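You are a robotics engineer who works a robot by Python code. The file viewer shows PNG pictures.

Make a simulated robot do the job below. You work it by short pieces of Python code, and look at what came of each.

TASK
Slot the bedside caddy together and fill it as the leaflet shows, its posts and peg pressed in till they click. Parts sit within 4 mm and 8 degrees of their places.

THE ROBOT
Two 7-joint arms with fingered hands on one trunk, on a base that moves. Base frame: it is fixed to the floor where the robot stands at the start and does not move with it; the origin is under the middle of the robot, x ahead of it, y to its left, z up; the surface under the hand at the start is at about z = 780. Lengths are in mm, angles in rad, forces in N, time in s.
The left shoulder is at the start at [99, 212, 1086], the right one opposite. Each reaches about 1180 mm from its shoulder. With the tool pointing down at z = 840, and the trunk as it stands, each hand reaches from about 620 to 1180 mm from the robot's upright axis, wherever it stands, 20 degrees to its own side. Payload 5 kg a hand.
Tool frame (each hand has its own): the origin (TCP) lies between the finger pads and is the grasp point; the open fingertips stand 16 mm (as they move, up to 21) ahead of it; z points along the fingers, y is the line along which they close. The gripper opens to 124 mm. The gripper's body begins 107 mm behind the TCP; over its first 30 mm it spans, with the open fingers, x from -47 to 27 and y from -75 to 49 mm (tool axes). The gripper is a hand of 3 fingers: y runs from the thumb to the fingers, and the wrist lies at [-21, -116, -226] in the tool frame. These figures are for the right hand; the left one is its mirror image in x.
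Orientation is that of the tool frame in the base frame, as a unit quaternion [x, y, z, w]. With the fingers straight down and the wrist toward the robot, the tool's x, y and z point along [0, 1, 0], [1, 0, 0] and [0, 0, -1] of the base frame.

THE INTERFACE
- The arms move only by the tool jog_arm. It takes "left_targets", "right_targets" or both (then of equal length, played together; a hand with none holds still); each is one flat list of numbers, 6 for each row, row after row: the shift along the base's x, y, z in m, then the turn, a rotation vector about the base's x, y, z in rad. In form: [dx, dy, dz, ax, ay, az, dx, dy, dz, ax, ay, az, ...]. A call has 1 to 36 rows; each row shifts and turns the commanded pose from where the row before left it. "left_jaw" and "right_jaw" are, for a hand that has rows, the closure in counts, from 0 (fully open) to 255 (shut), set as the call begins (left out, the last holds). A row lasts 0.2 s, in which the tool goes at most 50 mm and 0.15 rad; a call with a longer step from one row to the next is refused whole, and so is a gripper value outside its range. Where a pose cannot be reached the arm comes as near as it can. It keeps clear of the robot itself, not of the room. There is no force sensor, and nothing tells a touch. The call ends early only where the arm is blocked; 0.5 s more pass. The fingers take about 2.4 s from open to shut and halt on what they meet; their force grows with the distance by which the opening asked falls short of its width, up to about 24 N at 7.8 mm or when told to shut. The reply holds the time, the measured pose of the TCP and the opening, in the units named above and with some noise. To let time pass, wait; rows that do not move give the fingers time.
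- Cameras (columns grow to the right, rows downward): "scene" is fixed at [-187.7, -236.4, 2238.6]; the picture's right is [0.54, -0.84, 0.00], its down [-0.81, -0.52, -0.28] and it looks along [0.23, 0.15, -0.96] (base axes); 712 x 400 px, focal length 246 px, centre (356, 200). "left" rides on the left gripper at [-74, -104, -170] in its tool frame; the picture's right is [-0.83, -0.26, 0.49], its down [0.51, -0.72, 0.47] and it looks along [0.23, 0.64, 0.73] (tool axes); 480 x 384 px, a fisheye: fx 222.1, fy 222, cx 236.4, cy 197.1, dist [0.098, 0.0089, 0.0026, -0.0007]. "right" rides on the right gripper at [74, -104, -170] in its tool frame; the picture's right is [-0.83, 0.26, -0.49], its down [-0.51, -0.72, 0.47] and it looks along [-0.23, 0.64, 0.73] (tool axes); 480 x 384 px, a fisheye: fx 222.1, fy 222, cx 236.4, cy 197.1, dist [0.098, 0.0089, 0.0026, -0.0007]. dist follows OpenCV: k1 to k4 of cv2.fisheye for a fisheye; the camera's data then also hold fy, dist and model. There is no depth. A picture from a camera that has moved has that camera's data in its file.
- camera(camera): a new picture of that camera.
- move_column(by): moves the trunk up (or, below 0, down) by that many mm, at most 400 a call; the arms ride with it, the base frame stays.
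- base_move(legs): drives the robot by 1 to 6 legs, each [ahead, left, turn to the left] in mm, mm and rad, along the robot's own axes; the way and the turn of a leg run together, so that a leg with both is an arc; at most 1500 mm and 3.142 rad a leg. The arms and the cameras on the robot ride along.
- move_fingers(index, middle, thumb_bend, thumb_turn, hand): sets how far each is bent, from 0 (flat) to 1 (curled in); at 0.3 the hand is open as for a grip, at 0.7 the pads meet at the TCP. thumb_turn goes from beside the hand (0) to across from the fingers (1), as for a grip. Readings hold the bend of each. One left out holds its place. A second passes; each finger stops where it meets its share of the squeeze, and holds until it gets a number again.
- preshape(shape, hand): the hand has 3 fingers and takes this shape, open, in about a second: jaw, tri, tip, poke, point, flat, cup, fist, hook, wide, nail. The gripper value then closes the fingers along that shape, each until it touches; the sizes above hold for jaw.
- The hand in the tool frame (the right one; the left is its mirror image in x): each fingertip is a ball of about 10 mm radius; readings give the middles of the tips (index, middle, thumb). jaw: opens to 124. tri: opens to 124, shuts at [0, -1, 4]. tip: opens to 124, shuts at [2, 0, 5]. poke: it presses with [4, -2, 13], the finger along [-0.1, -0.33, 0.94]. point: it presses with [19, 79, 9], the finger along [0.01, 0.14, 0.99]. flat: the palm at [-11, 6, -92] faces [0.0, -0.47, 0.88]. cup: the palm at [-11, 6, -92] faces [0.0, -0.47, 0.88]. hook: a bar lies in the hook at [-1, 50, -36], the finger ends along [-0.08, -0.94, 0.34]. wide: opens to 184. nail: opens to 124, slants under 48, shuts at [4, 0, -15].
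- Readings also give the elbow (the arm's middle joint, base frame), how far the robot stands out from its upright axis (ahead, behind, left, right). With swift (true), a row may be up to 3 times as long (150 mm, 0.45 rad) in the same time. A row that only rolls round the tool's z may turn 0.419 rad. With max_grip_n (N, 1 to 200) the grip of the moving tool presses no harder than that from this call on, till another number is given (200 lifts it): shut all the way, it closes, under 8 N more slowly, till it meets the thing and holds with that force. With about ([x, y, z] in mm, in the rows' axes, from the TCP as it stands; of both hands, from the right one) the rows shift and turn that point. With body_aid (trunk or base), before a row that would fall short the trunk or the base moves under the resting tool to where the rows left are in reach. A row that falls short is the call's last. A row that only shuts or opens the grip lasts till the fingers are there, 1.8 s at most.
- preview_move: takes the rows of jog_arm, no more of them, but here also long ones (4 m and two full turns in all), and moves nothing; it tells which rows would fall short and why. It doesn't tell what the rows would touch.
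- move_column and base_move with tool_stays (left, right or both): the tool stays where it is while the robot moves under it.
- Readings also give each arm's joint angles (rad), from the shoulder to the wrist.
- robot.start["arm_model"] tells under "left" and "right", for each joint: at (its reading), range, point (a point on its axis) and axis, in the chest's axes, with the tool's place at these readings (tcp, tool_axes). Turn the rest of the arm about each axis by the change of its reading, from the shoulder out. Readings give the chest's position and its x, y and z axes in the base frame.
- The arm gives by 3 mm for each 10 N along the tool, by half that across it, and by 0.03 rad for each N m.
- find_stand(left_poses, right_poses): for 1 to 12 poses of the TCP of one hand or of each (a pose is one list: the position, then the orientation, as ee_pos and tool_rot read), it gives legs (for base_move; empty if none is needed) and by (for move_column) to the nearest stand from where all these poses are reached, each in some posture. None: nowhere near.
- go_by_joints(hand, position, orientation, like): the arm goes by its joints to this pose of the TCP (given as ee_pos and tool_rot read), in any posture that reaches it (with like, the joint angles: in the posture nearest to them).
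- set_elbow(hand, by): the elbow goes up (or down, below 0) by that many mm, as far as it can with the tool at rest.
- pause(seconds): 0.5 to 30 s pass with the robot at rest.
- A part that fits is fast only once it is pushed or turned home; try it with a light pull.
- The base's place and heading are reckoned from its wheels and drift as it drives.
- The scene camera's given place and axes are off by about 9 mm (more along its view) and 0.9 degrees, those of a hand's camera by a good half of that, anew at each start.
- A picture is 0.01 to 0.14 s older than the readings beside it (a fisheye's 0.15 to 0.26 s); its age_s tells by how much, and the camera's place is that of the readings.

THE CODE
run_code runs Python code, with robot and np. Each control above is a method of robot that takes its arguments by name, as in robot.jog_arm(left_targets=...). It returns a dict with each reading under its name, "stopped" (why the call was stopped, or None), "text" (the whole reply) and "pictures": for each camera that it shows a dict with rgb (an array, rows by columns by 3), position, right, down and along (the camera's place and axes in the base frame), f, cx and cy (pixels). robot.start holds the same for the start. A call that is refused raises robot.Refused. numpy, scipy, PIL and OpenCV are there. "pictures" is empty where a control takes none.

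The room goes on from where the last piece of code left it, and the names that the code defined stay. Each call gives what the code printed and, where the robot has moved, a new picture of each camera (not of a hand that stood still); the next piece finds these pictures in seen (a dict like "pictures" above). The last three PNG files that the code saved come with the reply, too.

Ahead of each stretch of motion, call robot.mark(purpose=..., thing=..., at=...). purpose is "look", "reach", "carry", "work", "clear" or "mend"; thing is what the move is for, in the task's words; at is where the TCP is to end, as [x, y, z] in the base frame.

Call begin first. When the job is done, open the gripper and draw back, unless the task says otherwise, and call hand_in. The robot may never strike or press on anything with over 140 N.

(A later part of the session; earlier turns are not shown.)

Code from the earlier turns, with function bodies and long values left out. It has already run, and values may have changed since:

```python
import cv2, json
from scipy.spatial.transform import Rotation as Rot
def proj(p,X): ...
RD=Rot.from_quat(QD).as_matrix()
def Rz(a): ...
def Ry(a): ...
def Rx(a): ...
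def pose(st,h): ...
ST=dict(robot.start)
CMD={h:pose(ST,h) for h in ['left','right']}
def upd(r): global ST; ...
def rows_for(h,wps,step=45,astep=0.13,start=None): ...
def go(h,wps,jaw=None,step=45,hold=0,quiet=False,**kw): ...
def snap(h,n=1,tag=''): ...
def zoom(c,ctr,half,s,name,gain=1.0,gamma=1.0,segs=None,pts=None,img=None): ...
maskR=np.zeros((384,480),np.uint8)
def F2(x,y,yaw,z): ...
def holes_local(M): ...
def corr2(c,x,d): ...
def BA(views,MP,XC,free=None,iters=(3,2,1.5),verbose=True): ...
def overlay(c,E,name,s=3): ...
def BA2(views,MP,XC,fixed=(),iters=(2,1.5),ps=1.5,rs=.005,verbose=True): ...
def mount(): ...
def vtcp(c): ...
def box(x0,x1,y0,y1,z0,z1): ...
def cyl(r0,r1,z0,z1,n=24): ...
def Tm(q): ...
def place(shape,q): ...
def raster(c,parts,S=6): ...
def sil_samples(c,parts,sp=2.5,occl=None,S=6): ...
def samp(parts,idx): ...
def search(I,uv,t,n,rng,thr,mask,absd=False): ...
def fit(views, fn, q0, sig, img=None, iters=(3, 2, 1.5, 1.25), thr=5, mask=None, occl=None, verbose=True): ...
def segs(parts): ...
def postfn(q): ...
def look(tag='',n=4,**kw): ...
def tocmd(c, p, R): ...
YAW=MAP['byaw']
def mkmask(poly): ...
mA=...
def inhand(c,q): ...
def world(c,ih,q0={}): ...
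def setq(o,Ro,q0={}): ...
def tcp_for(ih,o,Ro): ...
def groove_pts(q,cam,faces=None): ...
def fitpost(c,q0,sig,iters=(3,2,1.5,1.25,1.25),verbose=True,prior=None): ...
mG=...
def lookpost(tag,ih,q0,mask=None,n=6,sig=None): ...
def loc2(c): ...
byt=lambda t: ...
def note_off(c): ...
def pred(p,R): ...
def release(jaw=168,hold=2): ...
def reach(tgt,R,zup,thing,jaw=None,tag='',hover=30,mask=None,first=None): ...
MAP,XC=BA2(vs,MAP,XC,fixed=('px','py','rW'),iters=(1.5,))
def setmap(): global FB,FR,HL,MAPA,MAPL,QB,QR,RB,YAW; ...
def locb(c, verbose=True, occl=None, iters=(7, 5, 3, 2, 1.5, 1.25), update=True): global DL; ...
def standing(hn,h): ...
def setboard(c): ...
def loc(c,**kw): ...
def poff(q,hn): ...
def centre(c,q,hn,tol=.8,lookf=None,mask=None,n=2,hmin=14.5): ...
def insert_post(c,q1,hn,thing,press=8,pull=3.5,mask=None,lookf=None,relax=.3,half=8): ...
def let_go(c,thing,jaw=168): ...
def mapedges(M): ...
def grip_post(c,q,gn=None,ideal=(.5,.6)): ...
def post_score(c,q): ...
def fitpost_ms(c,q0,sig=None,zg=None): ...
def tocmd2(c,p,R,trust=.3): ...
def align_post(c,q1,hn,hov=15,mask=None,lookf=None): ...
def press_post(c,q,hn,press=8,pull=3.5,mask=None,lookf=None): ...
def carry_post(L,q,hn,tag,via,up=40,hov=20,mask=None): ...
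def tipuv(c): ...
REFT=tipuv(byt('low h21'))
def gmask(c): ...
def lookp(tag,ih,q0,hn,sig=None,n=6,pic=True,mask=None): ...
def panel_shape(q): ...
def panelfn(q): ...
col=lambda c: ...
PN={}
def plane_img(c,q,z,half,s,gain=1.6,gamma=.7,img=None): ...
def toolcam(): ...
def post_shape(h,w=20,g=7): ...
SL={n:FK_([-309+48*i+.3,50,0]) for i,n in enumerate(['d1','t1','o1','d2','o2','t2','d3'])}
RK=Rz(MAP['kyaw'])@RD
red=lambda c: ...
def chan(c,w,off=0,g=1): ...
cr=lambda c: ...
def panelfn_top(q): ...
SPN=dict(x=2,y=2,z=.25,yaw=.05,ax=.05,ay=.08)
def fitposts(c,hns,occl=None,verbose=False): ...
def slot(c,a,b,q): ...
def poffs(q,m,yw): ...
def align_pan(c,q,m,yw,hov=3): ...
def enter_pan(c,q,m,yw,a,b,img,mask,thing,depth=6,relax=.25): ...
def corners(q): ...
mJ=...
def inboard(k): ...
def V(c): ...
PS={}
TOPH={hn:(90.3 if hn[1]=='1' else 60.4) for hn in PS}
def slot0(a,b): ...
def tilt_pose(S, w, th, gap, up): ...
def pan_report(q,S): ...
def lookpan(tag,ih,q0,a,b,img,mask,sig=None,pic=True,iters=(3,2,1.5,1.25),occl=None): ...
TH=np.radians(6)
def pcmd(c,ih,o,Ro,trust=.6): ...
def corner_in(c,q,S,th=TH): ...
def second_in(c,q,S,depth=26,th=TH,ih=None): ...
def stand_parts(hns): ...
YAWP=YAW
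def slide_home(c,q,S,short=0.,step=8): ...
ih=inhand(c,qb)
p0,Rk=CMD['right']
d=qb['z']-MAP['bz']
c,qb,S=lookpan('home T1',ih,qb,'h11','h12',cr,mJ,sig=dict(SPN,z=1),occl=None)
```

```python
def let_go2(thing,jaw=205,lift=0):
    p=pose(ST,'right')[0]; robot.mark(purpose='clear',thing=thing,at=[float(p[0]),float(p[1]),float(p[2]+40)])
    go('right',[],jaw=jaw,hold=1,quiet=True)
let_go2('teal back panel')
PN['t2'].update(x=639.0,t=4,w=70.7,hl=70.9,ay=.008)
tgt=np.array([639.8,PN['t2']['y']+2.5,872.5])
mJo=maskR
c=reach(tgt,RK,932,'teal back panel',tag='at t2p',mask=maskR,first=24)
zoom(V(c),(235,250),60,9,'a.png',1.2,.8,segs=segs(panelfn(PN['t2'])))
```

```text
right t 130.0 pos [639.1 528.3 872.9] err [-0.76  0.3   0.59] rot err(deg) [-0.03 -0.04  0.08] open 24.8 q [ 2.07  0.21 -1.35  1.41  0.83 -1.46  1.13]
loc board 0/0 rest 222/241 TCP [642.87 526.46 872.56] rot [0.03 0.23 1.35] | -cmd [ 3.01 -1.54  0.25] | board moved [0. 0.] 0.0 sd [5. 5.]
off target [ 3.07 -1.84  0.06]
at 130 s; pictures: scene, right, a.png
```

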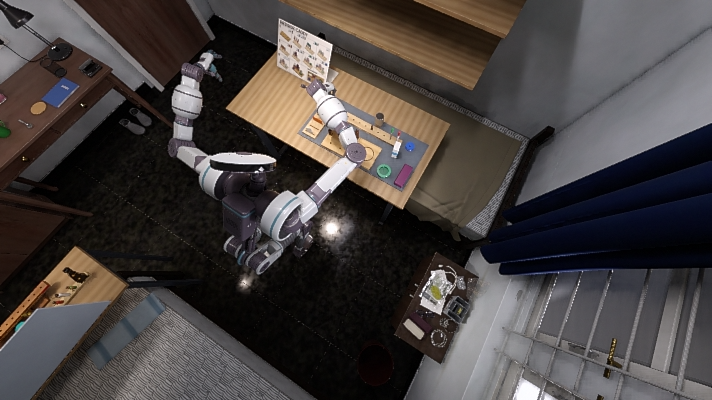

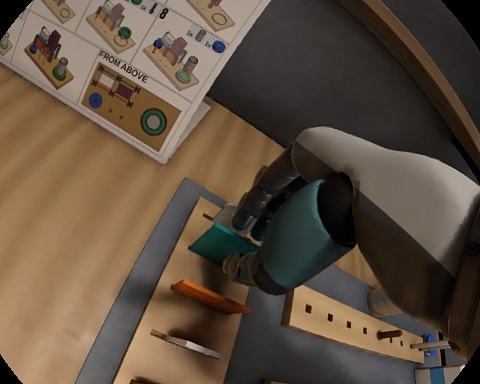

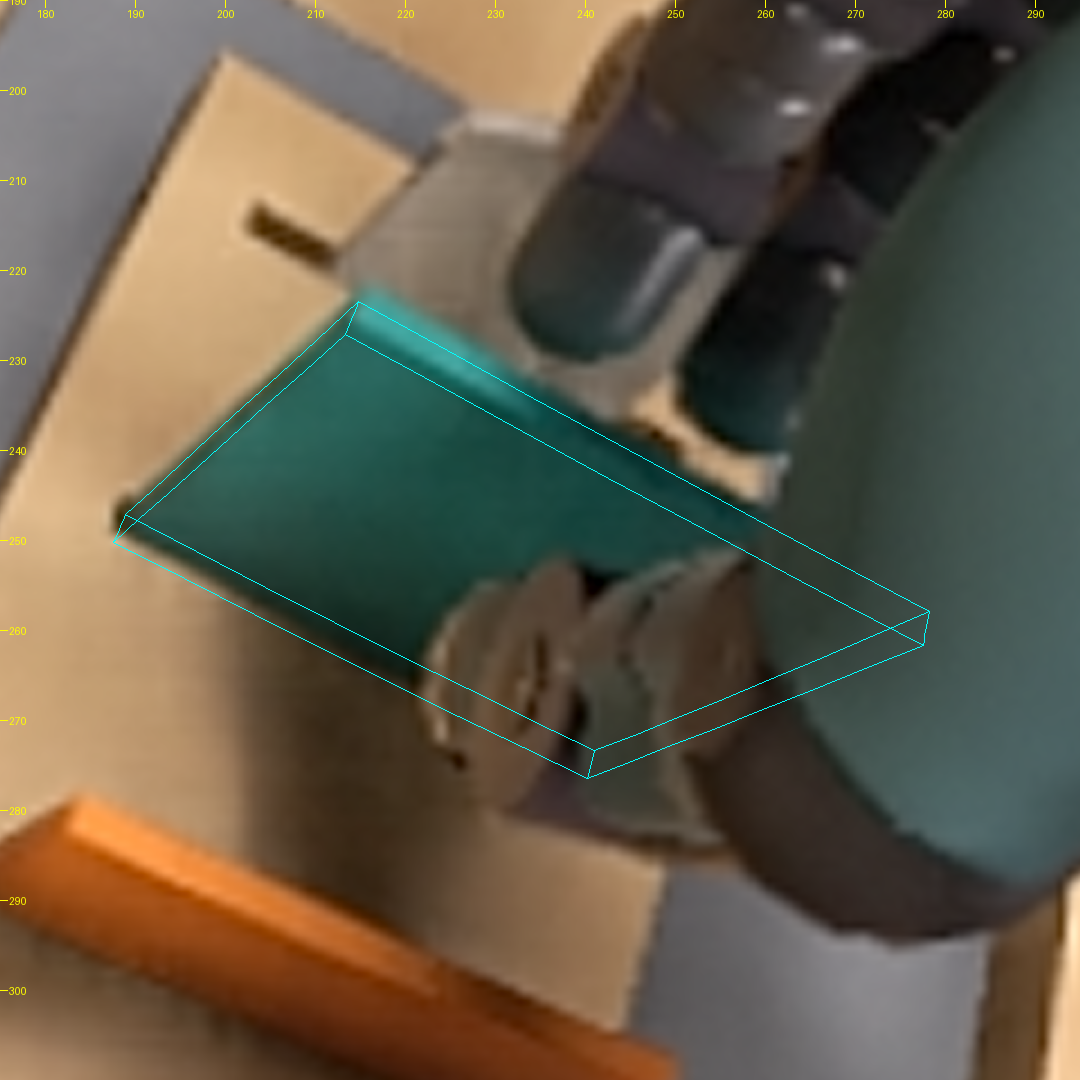

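```python
p0,Rk=CMD['right']
go('right',[(p0+[-1,1,0],Rk)],jaw=255,hold=4,quiet=True,max_grip_n=14); print(ST['right_opening'],ST['right_fingertips'])
cg=snap('right',6,'grip t2'); cg['cmd']=CMD['right']; cg['mask']=mJ; loc(cg)
qr=fit([cg],panelfn,dict(PN['t2'],x=639.5),dict(x=2,y=2,yaw=.05,ay=.08),img=cr,thr=4)
def full_panel(qr,H):
    o=np.array([qr['x'],qr['y'],qr['z']])-Tm(qr)[:,2]*(H-max(qr['hl'],qr.get('hr',0))); q=dict(qr,x=o[0],y=o[1],z=o[2]); d=H-max(qr['hl'],qr.get('hr',0)); q['hl']=qr['hl']+d
    if 'hr' in q: q['hr']=qr['hr']+d
    return q
qb=full_panel(qr,85); ih=inhand(cg,qb); print(ih)
S=slot0('h12','h13'); pT,RT=tcp_for(ih,*tilt_pose(S,70.7,TH,2.3,8)); pc,Rc_=pT-[1,0,0],RT
robot.mark(purpose='carry',thing='teal back panel',at=list(map(float,pT-[0,0,100])))
p0,Rk=CMD['right']
w=[(p0+[0,0,20],None,10),(p0+[0,0,45],None,30),(p0+[-8,-75,85],None),(pc+[45,50,10],Rc_),(pc+[4,3,8],Rc_,35),(pc,Rc_,5)]
go('right',w,hold=2,quiet=True)
c,qb,S=lookpan('hover T2',ih,qb,'h12','h13',cr,mJ,iters=(4,3,2,1.5,1.25))
```

```text
0.0 [[7.5, 6.9, 4.9], [-15.0, 7.6, 5.0], [-0.2, -11.9, 3.0]]
loc board 0/0 rest 240/256 TCP [640.63 528.31 872.42] rot [0.02 0.17 1.39] | -cmd [ 1.78 -0.68  0.11] | board moved [0. 0.] 0.0 sd [5. 5.]
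x=640.32(0.08) y=525.47(0.08) yaw=1.04(0.19) ay=-2.21(0.14) | n [67] med [0.12]
(array([-2.88,  0.39, 77.34]), array([[-0.01,  1.  ,  0.  ],
       [ 1.  ,  0.01, -0.04],
       [-0.04,  0.  , -1.  ]]))
loc board 119/130 rest 183/227 TCP [529.53 282.11 992.5 ] rot [-5.91  2.12  4.04] | -cmd [ 0.64 -0.73  0.44] | board moved [0.1  0.02] -0.04 sd [0.11 0.08]
x=521.75(0.12) y=269.12(0.14) z=915.97(0.24) yaw=1.77(0.16) ax=-6.85(0.12) ay=4.77(0.12) | n [85] med [0.08]
  in hand [-4.56 -5.54 77.69] [[7.5, 6.9, 4.9], [-16.2, 7.5, 5.1], [-0.2, -11.9, 3.0]]
  corner a [-5.41 -4.66  8.06] corner b [-7.19 -2.75 16.3 ] yaw -1.75 tilt [-6.54  5.19]
at 135 s; pictures: scene, right, a.png
```

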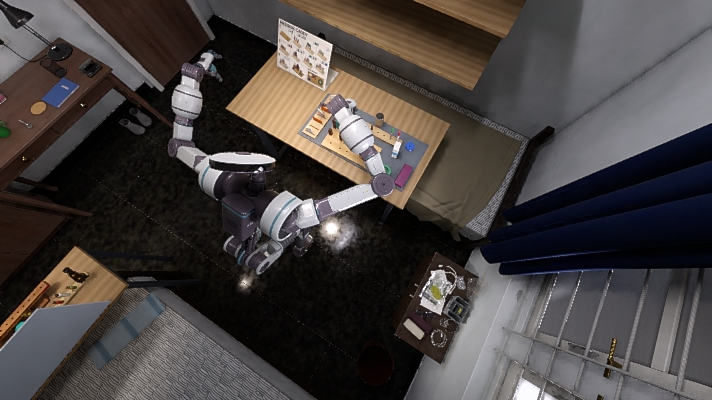

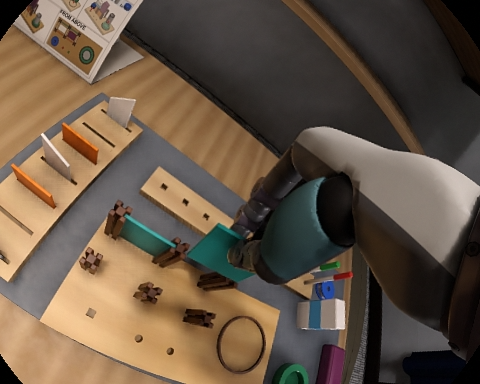

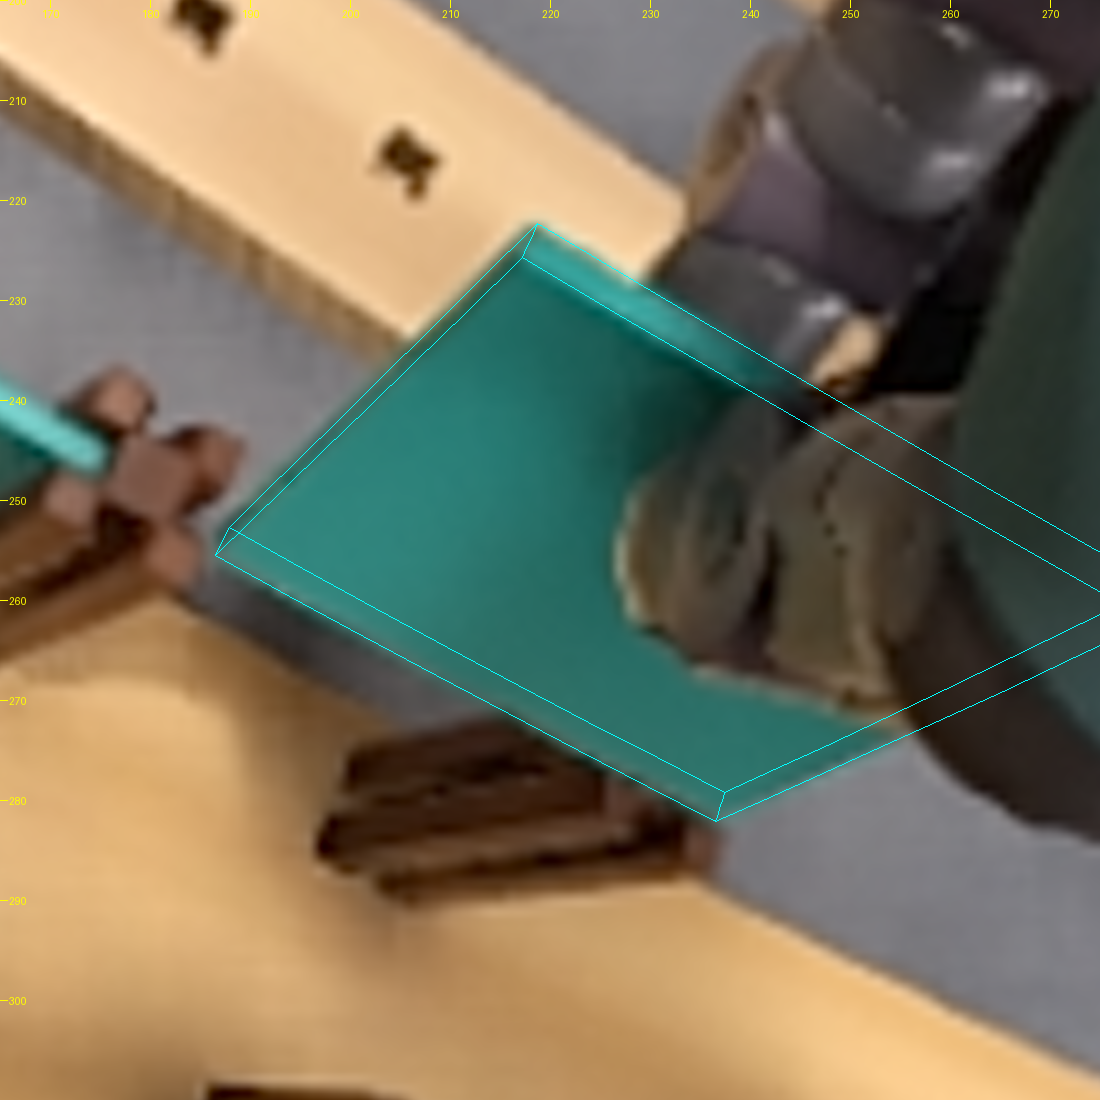

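```python
def align_tilt(c,q,S,a,b,img,mask,up=3,th=TH,tag='tilt',**kw):
    ih=inhand(c,q); pc,Rk=pcmd(c,ih,*tilt_pose(S,q['w'],th,2.3,up),trust=.6)
    go('right',[(pc+[0,0,2.5],Rk,5),(pc,Rk,2)],hold=2,quiet=True)
    return lookpan(tag,ih,q,a,b,img,mask,**kw)
def corner_in(c,q,S,th=TH):
    ih=inhand(c,q); w=q['w']; d=w*np.sin(th)/2
    w_=[(*pcmd(c,ih,*tilt_pose(S,w,th,2.3,1.5),trust=.8),2.5),(*pcmd(c,ih,*tilt_pose(S,w,th,2.3,-d),trust=.8),2.2),(*pcmd(c,ih,*tilt_pose(S,w,th,-.2,-d),trust=.8),1.3)]
    go('right',w_,hold=1,quiet=True); return ih
c,qb,S=align_tilt(c,qb,S,'h12','h13',cr,mJ,tag='tilt T2')
a_=Rz(-S['yaw'])@(corners(qb)[0]-S['a'])
if abs(a_[0])<2.5 and abs(a_[1]+2.3)<2.5:
    robot.mark(purpose='work',thing='teal back panel',at=[529,277,892])
    ih=corner_in(c,qb,S); c,qb,S=lookpan('corner T2',ih,qb,'h12','h13',cr,mJ)
```

```text
loc board 109/120 rest 199/230 TCP [528.53 284.11 988.1 ] rot [-5.38 -2.88  5.88] | -cmd [0.14 0.02 0.65] | board moved [0.01 0.  ] 0.02 sd [0.11 0.08]
x=527.64(0.14) y=271.87(0.15) z=911.08(0.24) yaw=3.60(0.16) ax=-6.32(0.13) ay=-0.23(0.13) | n [87] med [0.08]
  in hand [-4.64 -5.66 77.65] [[7.5, 6.9, 4.9], [-16.2, 7.5, 5.1], [-0.2, -11.9, 3.0]]
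  corner a [-0.3  -2.27  3.4 ] corner b [-0.2  -0.44 11.19] yaw 0.07 tilt [-6.33  0.16]
loc board 103/118 rest 194/230 TCP [529.83 284.45 981.39] rot [-4.72 -3.03  5.82] | -cmd [ 1.41 -1.63  0.97] | board moved [0.08 0.02] -0.01 sd [0.11 0.08]
x=529.32(0.14) y=272.81(0.14) z=904.30(0.24) yaw=4.11(0.17) ax=-5.71(0.12) ay=-0.42(0.12) | n [86] med [0.08]
  in hand [-4.95 -5.46 77.61] [[7.5, 6.9, 4.9], [-16.2, 7.5, 5.1], [-0.2, -11.9, 3.0]]
  corner a [ 1.04 -1.39 -3.01] corner b [1.76 0.37 4.04] yaw 0.59 tilt [-5.73 -0.07]
at 137 s; pictures: scene, right, a.png
```

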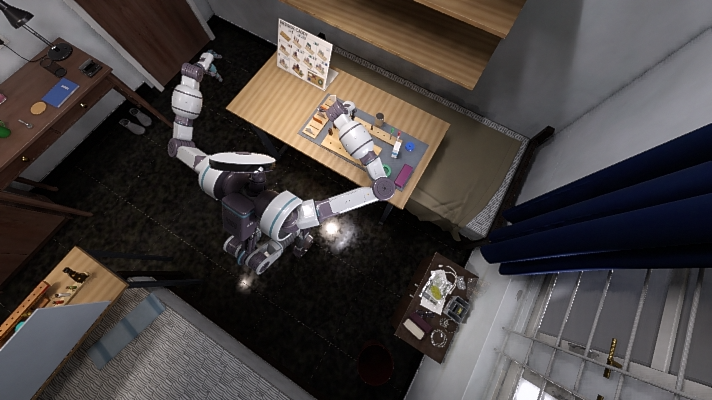

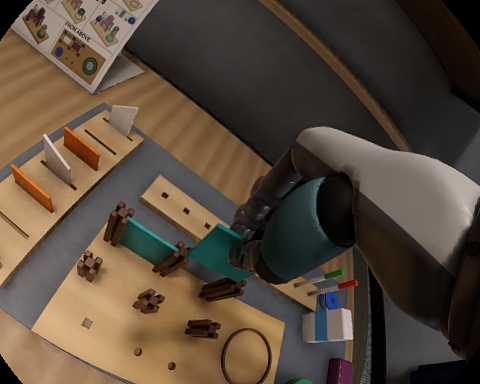

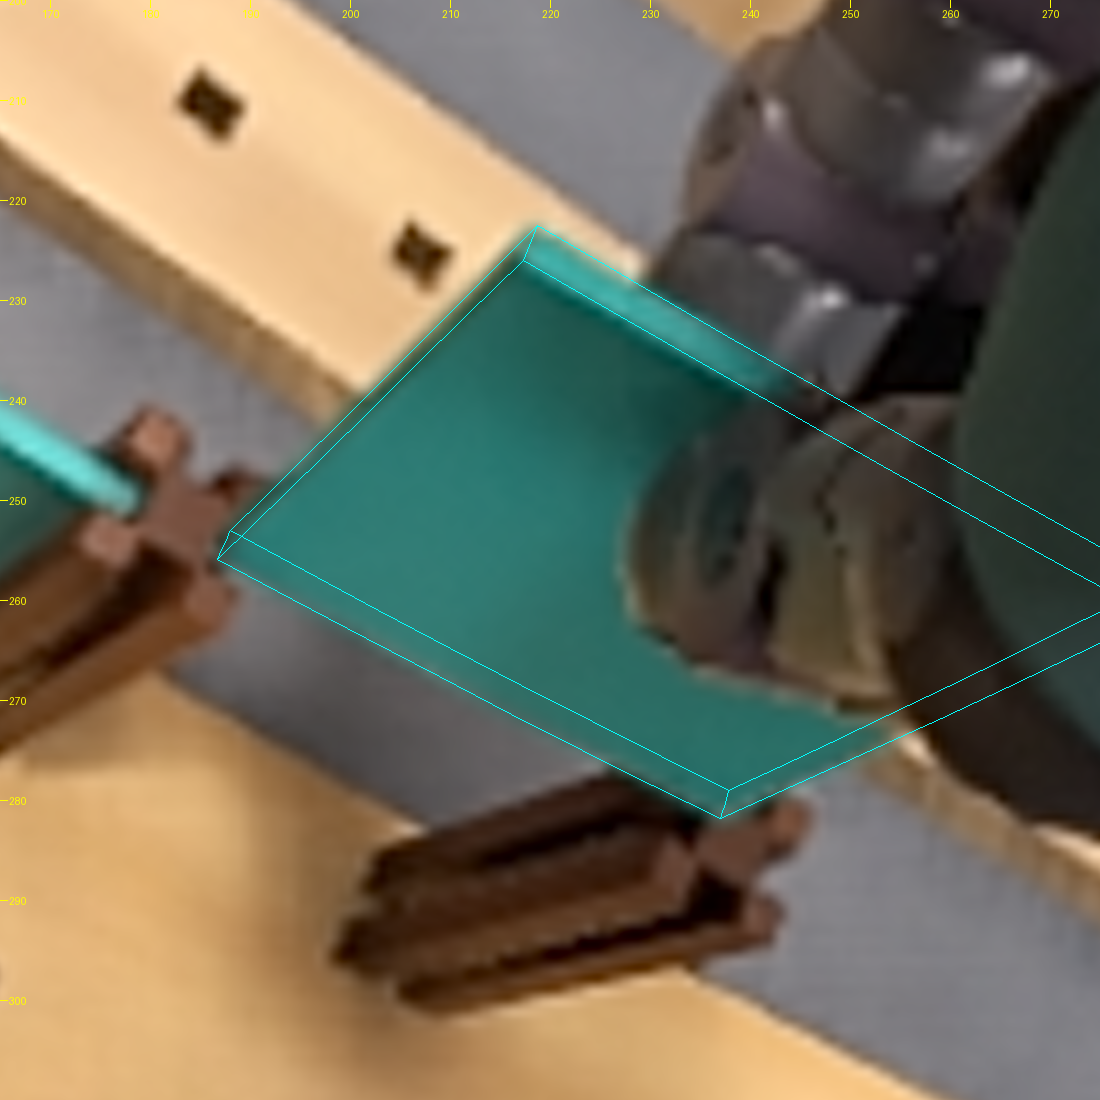

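```python
def second_in(c,q,S,depth=26,th=TH,ih=None):
    ih=ih or inhand(c,q); w=q['w']; d=w*np.sin(th)
    w_=[(*pcmd(c,ih,*tilt_pose(S,w,th,.1,-d*.6),trust=.8),1.5),(*pcmd(c,ih,*tilt_pose(S,w,th,.6,-d-3),trust=.8),2.2),(*pcmd(c,ih,*tilt_pose(S,w,th/2,.9,-d-9),trust=.8),3),(*pcmd(c,ih,S['m']-[0,0,depth],Rz(S['yaw']),trust=.7),4)]
    go('right',w_,hold=1,quiet=True); return ih
ih=second_in(c,qb,S)
c,qb,S=lookpan('in T2',ih,qb,'h12','h13',cr,mJ,sig=dict(SPN,z=1))
```

```text
loc board 93/105 rest 182/216 TCP [528.79 277.31 955.94] rot [ 0.77 -3.01  4.97] | -cmd [ 0.66 -0.94  0.89] | board moved [ 0.03 -0.02] -0.04 sd [0.11 0.08]
x=528.96(0.33) y=272.28(0.24) z=879.05(0.69) yaw=3.02(0.25) ax=-1.24(0.17) ay=-1.44(0.15) | n [68] med [0.11]
  in hand [-5.88 -4.35 76.7 ] [[7.5, 6.9, 4.9], [-16.2, 7.5, 5.1], [-0.5, -11.9, 3.0]]
  corner a [  1.25  -1.66 -25.54] corner b [  0.66  -0.24 -23.92] yaw -0.46 tilt [-1.32 -1.36]
at 140 s; pictures: scene, right, a.png
```

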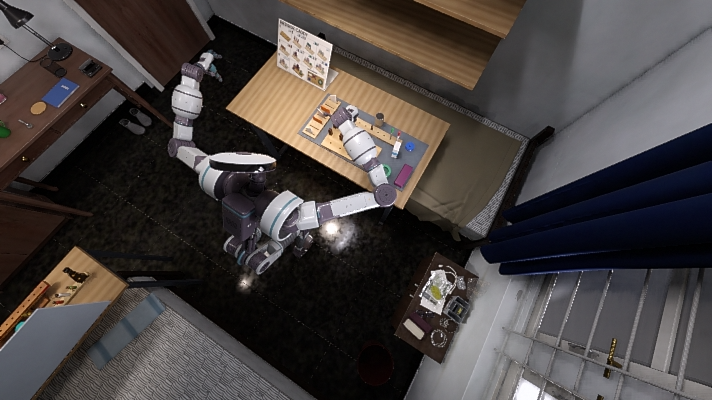

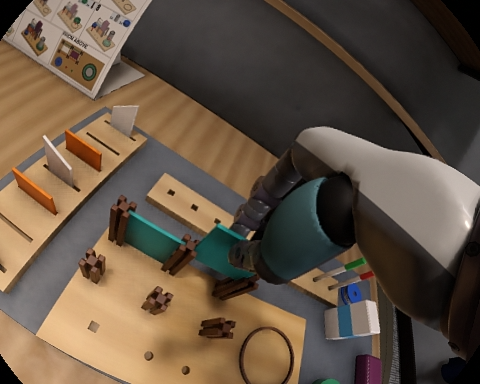

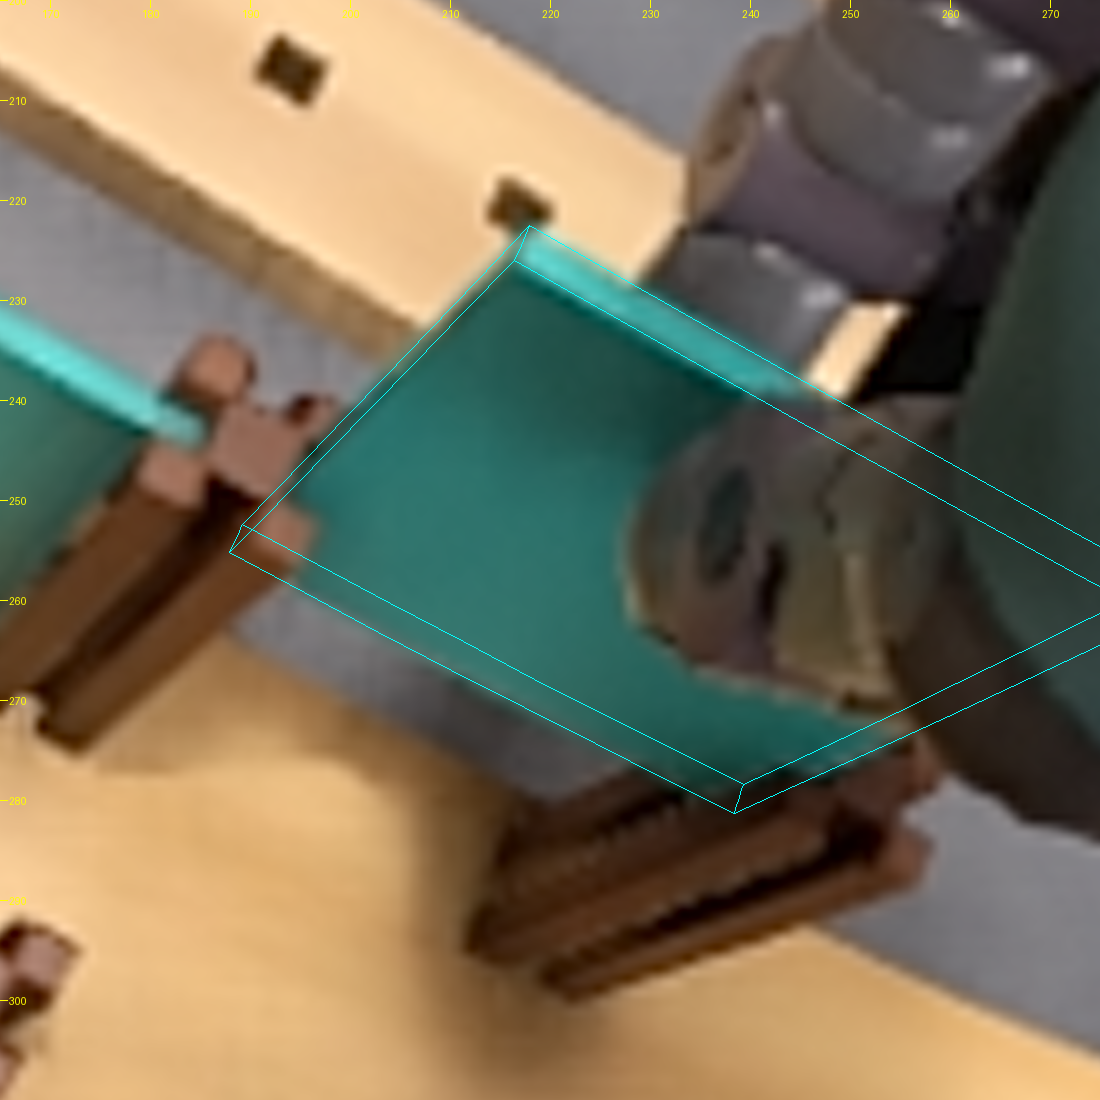

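```python
def slide_home(c,q,S,lat=(0,0),extra=0.):
    p0,Rk=CMD['right']; d=q['z']-MAP['bz']+extra; l=np.r_[lat,0]
    go('right',[(p0+l-[0,0,min(20,d/2)],Rk,8),(p0+l-[0,0,d-8],Rk,10),(p0+l-[0,0,d],Rk,4)],hold=1,quiet=True)
ih=inhand(c,qb); slide_home(c,qb,S,(.5,0))
c,qb,S=lookpan('home T2',ih,qb,'h12','h13',cr,mJ,sig=dict(SPN,z=1))
def prev(wps,start=None,h='right'):
    p0,R0=start or CMD[h]; rows=[]
    for p1,R1 in wps:
        rv=Rot.from_matrix(R1@R0.T).as_rotvec(); rows.append(np.r_[(np.array(p1)-p0)/1000,rv]); p0,R0=np.array(p1,float),R1
    return robot.preview_move(**{h+'_targets':[float(x) for x in np.ravel(rows)]})['text'].split('\n')[:-1]
Y=lambda a,t=0:Rz(np.radians(a))@RD@Ry(np.radians(t))
print('a',prev([([529,277,950],Y(0)),([543,523,950],Y(2)),([543,523,870],Y(2)),([543,523,970],Y(2)),([491,394,970],Y(-87)),([491,394,875],Y(-87))]))
print('b',prev([([529,277,950],Y(0)),([520,400,950],Y(90)),([543,523,950],Y(182)),([543,523,870],Y(182)),([543,523,970],Y(182)),([491,394,970],Y(93)),([491,394,875],Y(93))]))
print('c',prev([([529,277,950],Y(0)),([399,519,950],Y(2)),([399,519,865],Y(2)),([399,519,960],Y(2)),([501,230,970],Y(93)),([501,230,875],Y(93))]))
print('d',prev([([529,277,950],Y(0)),([687,527,950],Y(2)),([687,527,865],Y(2)),([687,527,960],Y(2)),([496,312,970],Y(93)),([496,312,875],Y(93))]))
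```

```text
loc board 79/87 rest 170/191 TCP [530.02 276.62 890.22] rot [ 1.02 -3.    4.95] | -cmd [ 1.38 -1.63  0.73] | board moved [0.66 0.05] 0.04 sd [0.13 0.09]
x=529.13(0.44) y=269.38(0.49) z=813.67(0.90) yaw=2.26(0.27) ax=-1.94(0.27) ay=-0.36(0.22) | n [43] med [0.08]
  in hand [-8.32 -5.56 76.24] [[7.5, 6.9, 4.9], [-16.2, 7.5, 5.1], [-0.5, -11.9, 3.0]]
  corner a [  1.1   -4.65 -91.32] corner b [ -0.47  -3.19 -88.91] yaw -1.27 tilt [-1.96 -0.24]
a ['every row is in reach']
b ['every row is in reach']
c ['every row is in reach']
d ['every row is in reach']
at 142 s; pictures: scene, right, a.png
```

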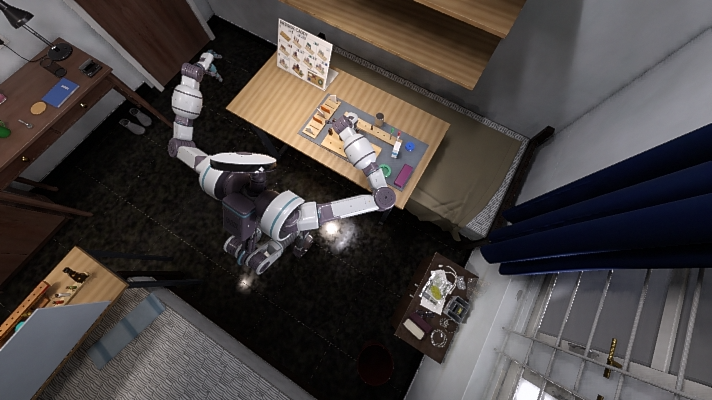

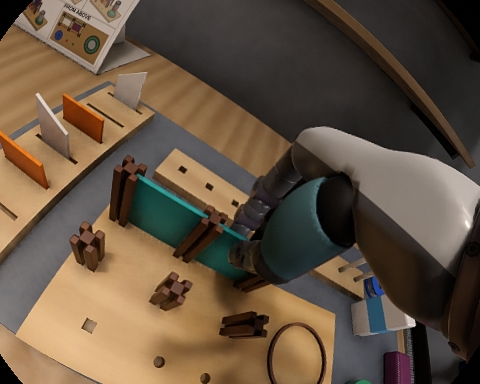

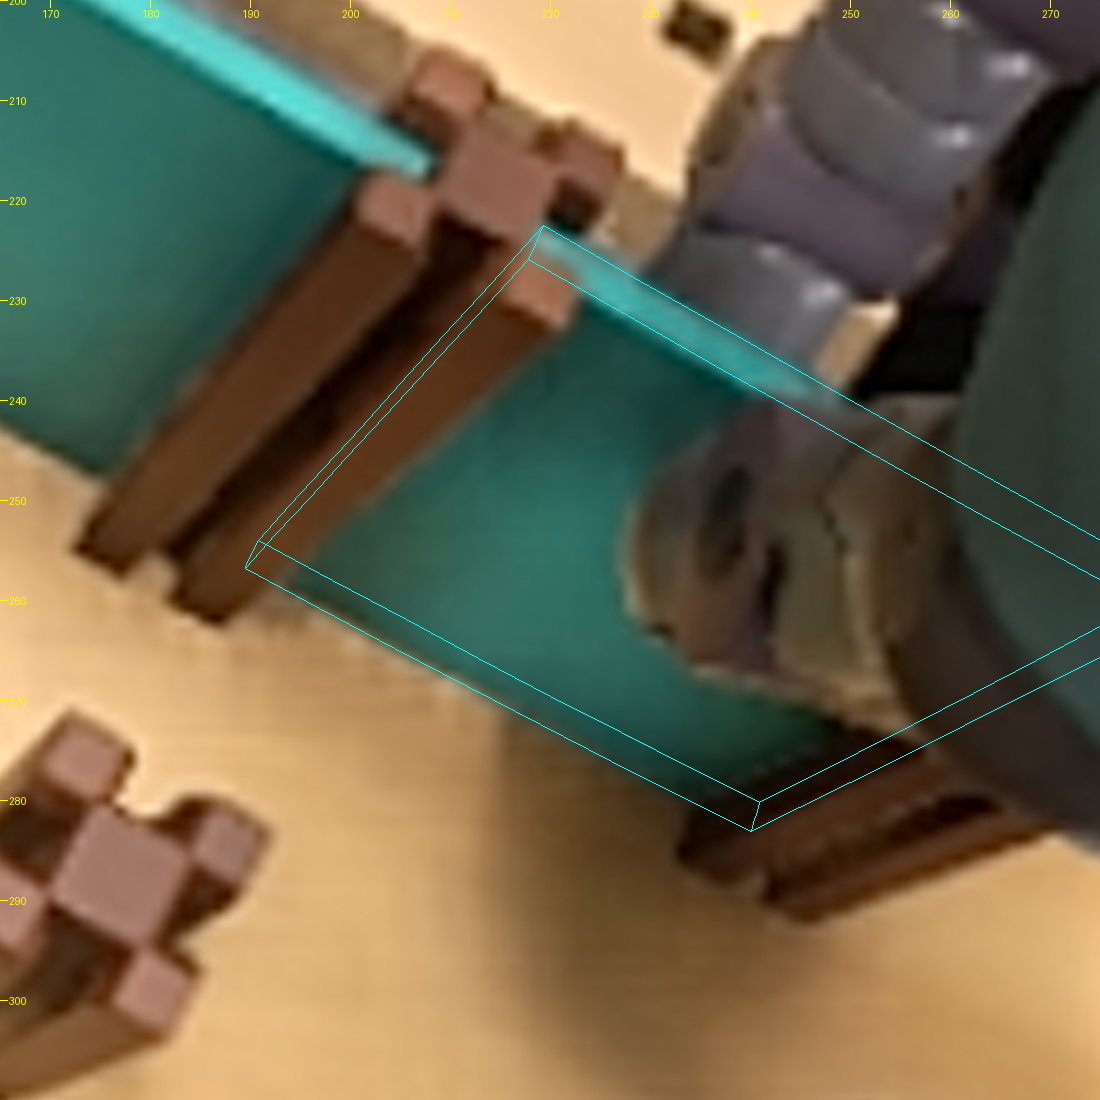

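```python
BF=[(0,1,3,2),(4,6,7,5),(0,4,5,1),(2,3,7,6),(0,2,6,4),(1,5,7,3)]
_sil=sil_samples
def vis_samples(c,parts,sp=2.5,occl=None,S=6):
    v,e=parts[0]; ctr=v.mean(0); front=[]
    for f in BF:
        n=np.cross(v[f[1]]-v[f[0]],v[f[2]]-v[f[1]]); n/=np.linalg.norm(n); fc=v[list(f)].mean(0); n*=np.sign(n@(fc-ctr)); d=c['position']-fc; front.append(n@d/np.linalg.norm(d))
    idx=[]
    for a,b in e:
        fr=[front[i] for i,f in enumerate(BF) if a in f and b in f]
        if max(fr)<=0: continue
        if min(fr)>0 and (min(fr)<.45 or not(a>=4 and b>=4)): continue
        n=max(1,int(np.linalg.norm(v[a]-v[b])/sp)); idx+=[(0,a,b,(j+.5)/n) for j in range(n)]
    idx=np.array(idx); Pw,Tw=samp(parts,idx); uv=proj(c,Pw); t=proj(c,Pw+Tw*.5)-uv; t/=np.linalg.norm(t,axis=1)[:,None]+1e-9; n=np.c_[-t[:,1],t[:,0]]; ok=np.ones(len(idx),bool)
    if occl is not None:
        oc=cv2.dilate(raster(c,occl,S),np.ones((2*S+1,2*S+1),np.uint8)); w=np.clip(np.round((uv+.5)*S-.5).astype(int),0,[480*S-1,384*S-1]); ok=oc[w[:,1],w[:,0]]==0
    return idx[ok],uv[ok],t[ok],n[ok]
def ycc(c):
    if 'ycc' not in c:
        f=c['f32']; c['ycc']=np.stack([f@np.array([.299,.587,.114],np.float32),1.3*(f[...,0]-f[...,1]),1.3*(f[...,2]-f[...,1])],-1)
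    return c['ycc']
_fit=fit
def fit(views,fn,q0,sig,img=None,**kw):
    global sil_samples
    sil_samples=vis_samples if img is ycc else _sil
    try: return _fit(views,fn,q0,sig,img=img,**kw)
    finally: sil_samples=_sil
DV=dict(d1=['A','hover h21','low h21','hover h11','hover t1','grip t1','home T1'],d2=['A','B','hover h21','hover h11','at t2p','home T2','home T1'],d3=['hover T2','tilt T2','home T2','in T2','B'])
for n,ts in DV.items():
    hl,hr=(71,41) if n=='d2' else (41,71)
    q=dict(PN[n],x=SL[n][0]-1.2,y=SL[n][1]+(1 if n=='d1' else 0),t=4,w=46.6,hl=hl,hr=hr,ay=.01,yaw=MAP['kyaw'])
    print(n,end=' '); PN[n]=fit([byt(t) for t in ts],panelfn,q,dict(x=1,y=2,w=1,hl=2,hr=2,ay=.03,yaw=.02),img=ycc,iters=(2,1.25,1.25),thr=4)
for n,ts in dict(o1=['A','B','hover h11','hover t1','home T1','home T2'],o2=['A','B','hover h11','at t2p','home T1','home T2']).items():
    q=dict(PN[n],x=SL[n][0]-1.2,y=SL[n][1],t=4,w=70.7,hl=41,ay=.01,yaw=MAP['kyaw'])
    print(n,end=' '); PN[n]=fit([byt(t) for t in ts],panelfn,q,dict(x=1,y=2,w=1,hl=2,ay=.03,yaw=.02),img=ycc,iters=(2,1.25,1.25),thr=4)
```

```text
d1 x=398.71(0.03) y=519.10(0.06) w=47.58(0.11) hl=41.17(0.25) hr=70.99(0.23) ay=0.84(0.04) yaw=1.34(0.06) | n [85, 75, 81, 86, 37, 82, 84] med [0.18, 0.24, 0.14, 0.13, 0.26, 0.27, 0.2]
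d2 x=542.96(0.06) y=522.95(0.05) w=47.13(0.10) hl=71.08(0.14) hr=41.36(0.15) ay=0.57(0.07) yaw=1.42(0.10) | n [83, 77, 108, 102, 33, 82, 102] med [0.28, 0.18, 0.19, 0.12, 0.57, 0.74, 0.12]
d3 x=686.40(0.07) y=526.78(0.08) w=46.51(0.16) hl=42.60(0.21) hr=71.85(0.22) ay=4.31(0.18) yaw=1.52(0.30) | n [84, 85, 82, 82, 75] med [0.11, 0.13, 0.18, 0.11, 0.24]
o1 x=494.94(0.04) y=521.55(0.06) w=70.87(0.12) hl=41.66(0.13) ay=0.72(0.10) yaw=1.52(0.07) | n [90, 54, 90, 77, 89, 72] med [0.16, 0.33, 0.08, 0.35, 0.1, 0.79]
o2 x=590.83(0.05) y=524.02(0.07) w=70.72(0.14) hl=41.64(0.11) ay=0.58(0.13) yaw=1.46(0.08) | n [114, 89, 117, 110, 102] med [0.14, 0.14, 0.19, 0.17, 0.42]
at 142 s; pictures: none, as the robot has not moved
```

```python
let_go2('teal back panel')
p0,Rk=CMD['right']; RD1=Y(1.6,-10)
def div_target(n,R,up=57):
    q=PN[n]; b=np.array([q['x'],q['y'],q['z']])+Tm(q)[:,2]*(up-14); return b-R@np.array([1.2,-1,4.])
tgt=div_target('d1',RD1); print(tgt)
go('right',[(p0+[0,0,24],None,20),(p0+[-15,35,58],Y(2,-3))],quiet=True)
robot.mark(purpose='reach',thing='divider',at=list(map(float,tgt)))
upd(robot.preshape(shape='tip',hand='right'))
pc,Rc_=tgt-[.5,0,0],RD1
go('right',[(pc+[12,-20,75],Rc_,28),(pc+[0,0,45],Rc_,16),(pc+[0,0,25],Rc_,12),(pc,Rc_,10)],jaw=205,hold=2)
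c=snap('right',6,'at d1'); c['cmd']=CMD['right']; c['mask']=mA; loc(c); print(ST['right_fingertips'],vtcp(c)[0]-tgt)
zoom(V(c),(235,250),50,10,'a.png',1.2,.8,segs=segs(panelfn(PN['d1'])))
```

```text
[400.35 518.65 856.31]
right t 149.4 pos [398.4 517.6 857.9] err [-1.45 -1.05  1.59] rot err(deg) [ 0.18 -0.09  0.12] open 23.8 q [ 2.27  0.27 -1.65  2.    0.98 -1.72  1.62]
loc board 80/92 rest 129/151 TCP [400.79 516.83 855.29] rot [-10.12  -0.62   1.9 ] | -cmd [ 0.94 -1.81 -1.02] | board moved [0.13 2.19] -0.01 sd [0.09 0.48]
[[1.5, 21.6, 4.7], [-12.9, -5.0, -57.3], [0.0, -22.5, 4.1]] [ 0.44 -1.81 -1.02]
at 149 s; pictures: scene, right, a.png
```

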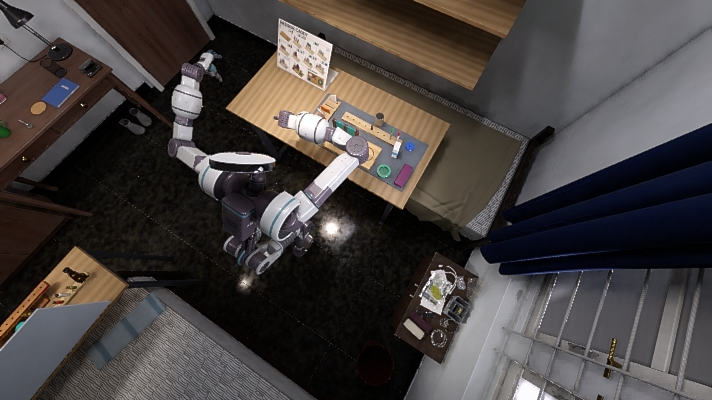

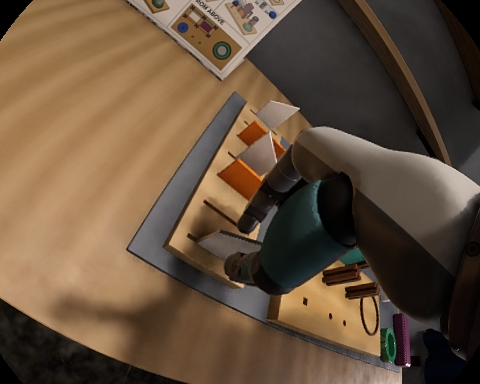

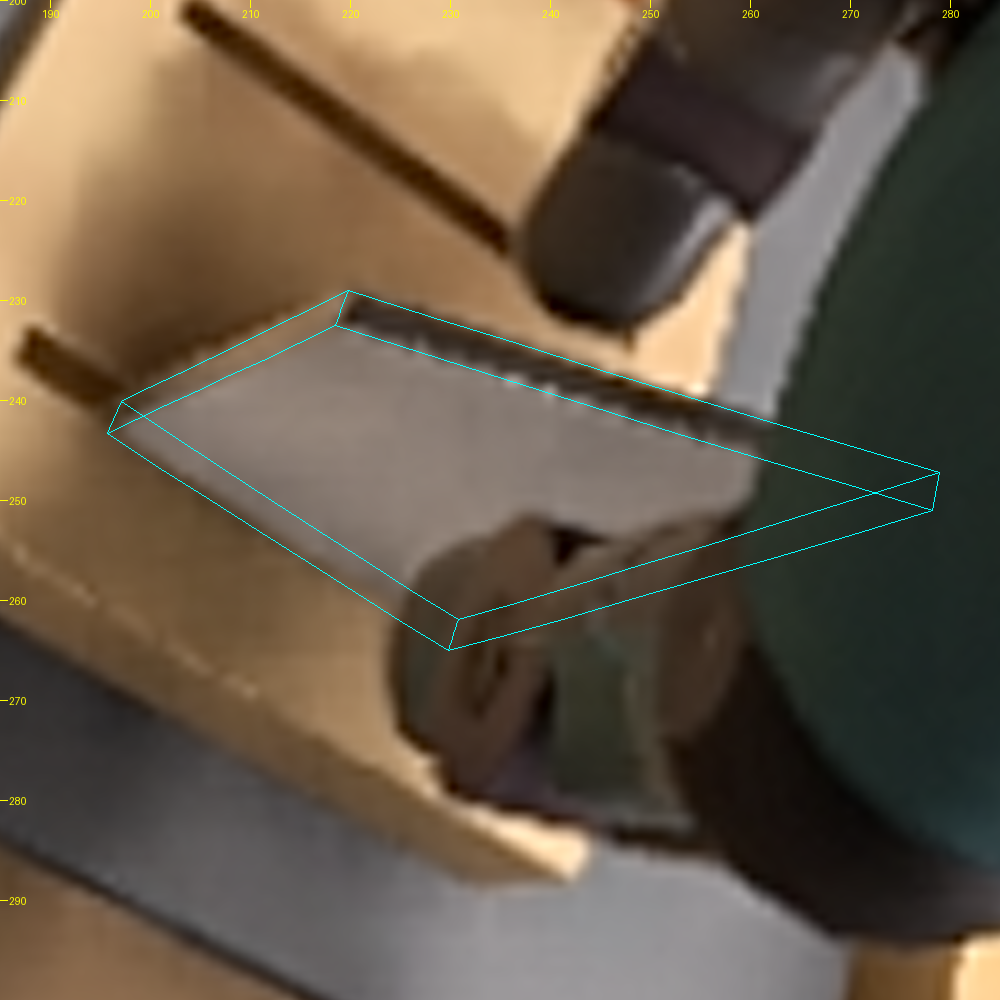

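```python
def dmask(c):
    di,dt=tipuv(c)-REFT
    ind=np.array([[240,205],[231,222],[232,229],[240,229],[250,230],[256,228]])+di*[1,.5]
    th=np.array([[260,240],[245,240],[241,237],[234,241],[227,243],[225,252],[226,261],[231,263],[232,270],[250,275]])+dt; th[0,0]=259
    poly=[[480,180],[420,152],[340,123],[305,124],[285,143]]+ind.round().astype(int).tolist()+[[260,226]]+th.round().astype(int).tolist()+[[262,288],[295,292],[330,278],[356,270],[385,305],[440,340],[440,384],[480,384]]
    return mkmask(poly)
def lookdiv(tag,ih,q0,a,b,sig=None,iters=(3,2,1.25,1.25),occl=None,upd_=True):
    c=snap('right',6,tag); c['cmd']=CMD['right']; c['mask']=mG; locb(c,iters=(4,3,2,1.5,1.25),update=upd_); c['mask']=dmask(c)
    q=fit([c],panelfn,world(c,ih,q0),sig or SDV,img=ycc,thr=4,iters=iters,occl=occl); print('  in hand',inhand(c,q)[0],ST['right_fingertips'][0],ST['right_fingertips'][2])
    S=slot0(a,b); pan_report(q,S)
    zoom(V(c),(228,252),40,13,'a.png',1.3,.8,segs=segs(panelfn(q)))
    return c,q,S
SDV=dict(x=2,y=2,z=.4,yaw=.1,ax=.08,ay=.08)
def div_pose(S,w,th,gap,up,sb):
    # sb=-1: the back corner is at local -y (end b); the top leans th toward the front
    Ro=Rz(S['yaw'])@Rx(sb*th); g=S['b'] if sb<0 else S['a']
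    return g-sb*S['u']*gap+[0,0,up]-sb*Ro[:,1]*w/2,Ro
TD=np.radians(2.5)
go('right',[],jaw=255,hold=3,quiet=True,max_grip_n=10); print(ST['right_opening'],ST['right_fingertips'])
cg=snap('right',6,'grip d1'); cg['cmd']=CMD['right']; cg['mask']=mG; loc(cg); cg['mask']=dmask(cg)
qr=fit([cg],panelfn,dict(PN['d1'],w=46.8,hl=41.2,hr=71.2),dict(x=1,y=2,yaw=.05,ay=.08,ax=.02),img=ycc,thr=4)
zoom(V(cg),(228,252),40,13,'b.png',1.3,.8,segs=segs(panelfn(qr)))
qb=full_panel(qr,85); ih=inhand(cg,qb); print(ih)
S=slot0('h23','h13'); pT,RT=tcp_for(ih,*div_pose(S,46.8,TD,2.3,9,-1)); print(pT,np.degrees(Rot.from_matrix(RT@RD.T).as_rotvec()))
p0,Rk=CMD['right']
def mixR(A,B,t): return Rot.from_rotvec(t*Rot.from_matrix(B@A.T).as_rotvec()).as_matrix()@A
w=[(p0+[0,0,20],None,10),(p0+[0,0,45],None,30),(p0+[5,-60,100],mixR(Rk,RT,.2)),(pT+[-45,70,14],mixR(Rk,RT,.75)),(pT+[-3,3,8],RT,35),(pT,RT,5)]
print(robot.preview_move(right_targets=[float(x) for x in rows_for('right',w)[0].ravel()])['text'])
```

```text
0.7 [[3.8, 8.7, 5.2], [-12.4, -5.2, -68.8], [-0.4, -9.9, 2.6]]
loc board 83/98 rest 125/154 TCP [400.78 516.88 855.13] rot [-10.07  -0.71   1.86] | -cmd [ 0.93 -1.76 -1.18] | board moved [0.03 2.19] -0.02 sd [0.09 0.4 ]
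x=399.66(0.11) y=519.34(0.28) yaw=1.13(0.53) ay=-0.70(0.28) ax=-0.15(0.54) | n [41] med [0.15]
(array([12.88, -1.43, 58.4 ]), array([[-0.01,  0.98, -0.17],
       [ 1.  ,  0.01, -0.  ],
       [-0.  , -0.17, -0.99]]))
[500.43 232.08 971.56] [ -9.62 -10.07  93.92]
every row is in reach
right fingertips at the last pose, as now bent (base frame): [[497.0, 241.0, 967.0], [497.0, 227.0, 1041.0], [501.0, 222.0, 969.0]]
at 152 s; pictures: scene, right, b.png
```

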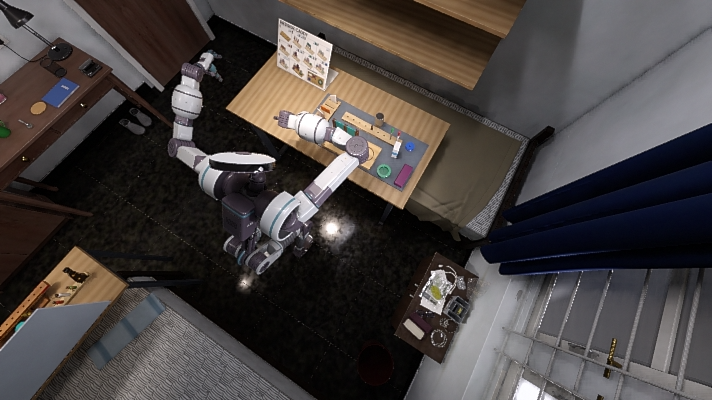

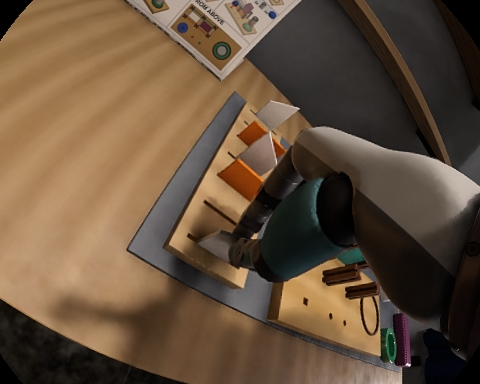

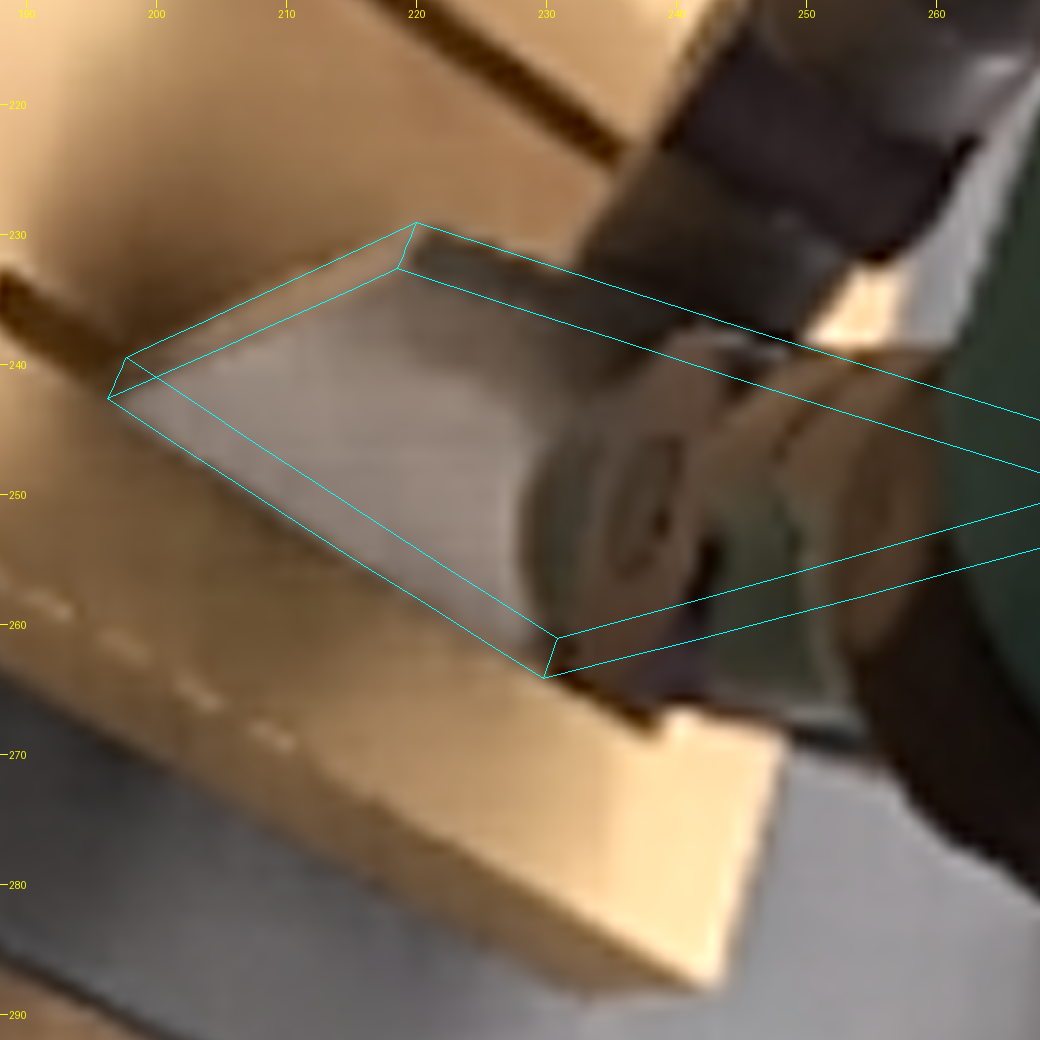

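```python
robot.mark(purpose='carry',thing='divider',at=list(map(float,pT-[0,0,99])))
go('right',w,hold=2)
c,qb,S=lookdiv('hover D1',ih,qb,'h23','h13',iters=(4,3,2,1.25,1.25))
zoom(V(c),(228,252),40,13,'b.png',1.3,.8)
```

```text
right t 155.9 pos [499.2 232.9 972.7] err [-1.23  0.82  1.14] rot err(deg) [0.49 0.14 0.22] open 1.2 q [ 2.2   0.93 -1.33  1.75  1.97 -1.22 -0.91]
loc board 120/131 rest 156/188 TCP [499.34 234.63 972.72] rot [ -9.38 -10.66  94.22] | -cmd [-1.1   2.54  1.16] | board moved [-1.42  0.39] -0.12 sd [0.07 0.12]
x=500.43(0.27) y=228.43(0.22) z=912.76(0.39) yaw=101.49(0.25) ax=-4.82(0.21) ay=-3.38(0.32) | n [56] med [0.12]
  in hand [12.55 -6.58 58.6 ] [3.9, 7.7, 4.9] [0.3, -11.2, 3.5]
  corner a [-5.75 -0.46 37.91] corner b [0.91 1.35 9.93] yaw 8.08 tilt [-3.09  5.01]
at 156 s; pictures: scene, right, a.png, b.png
```

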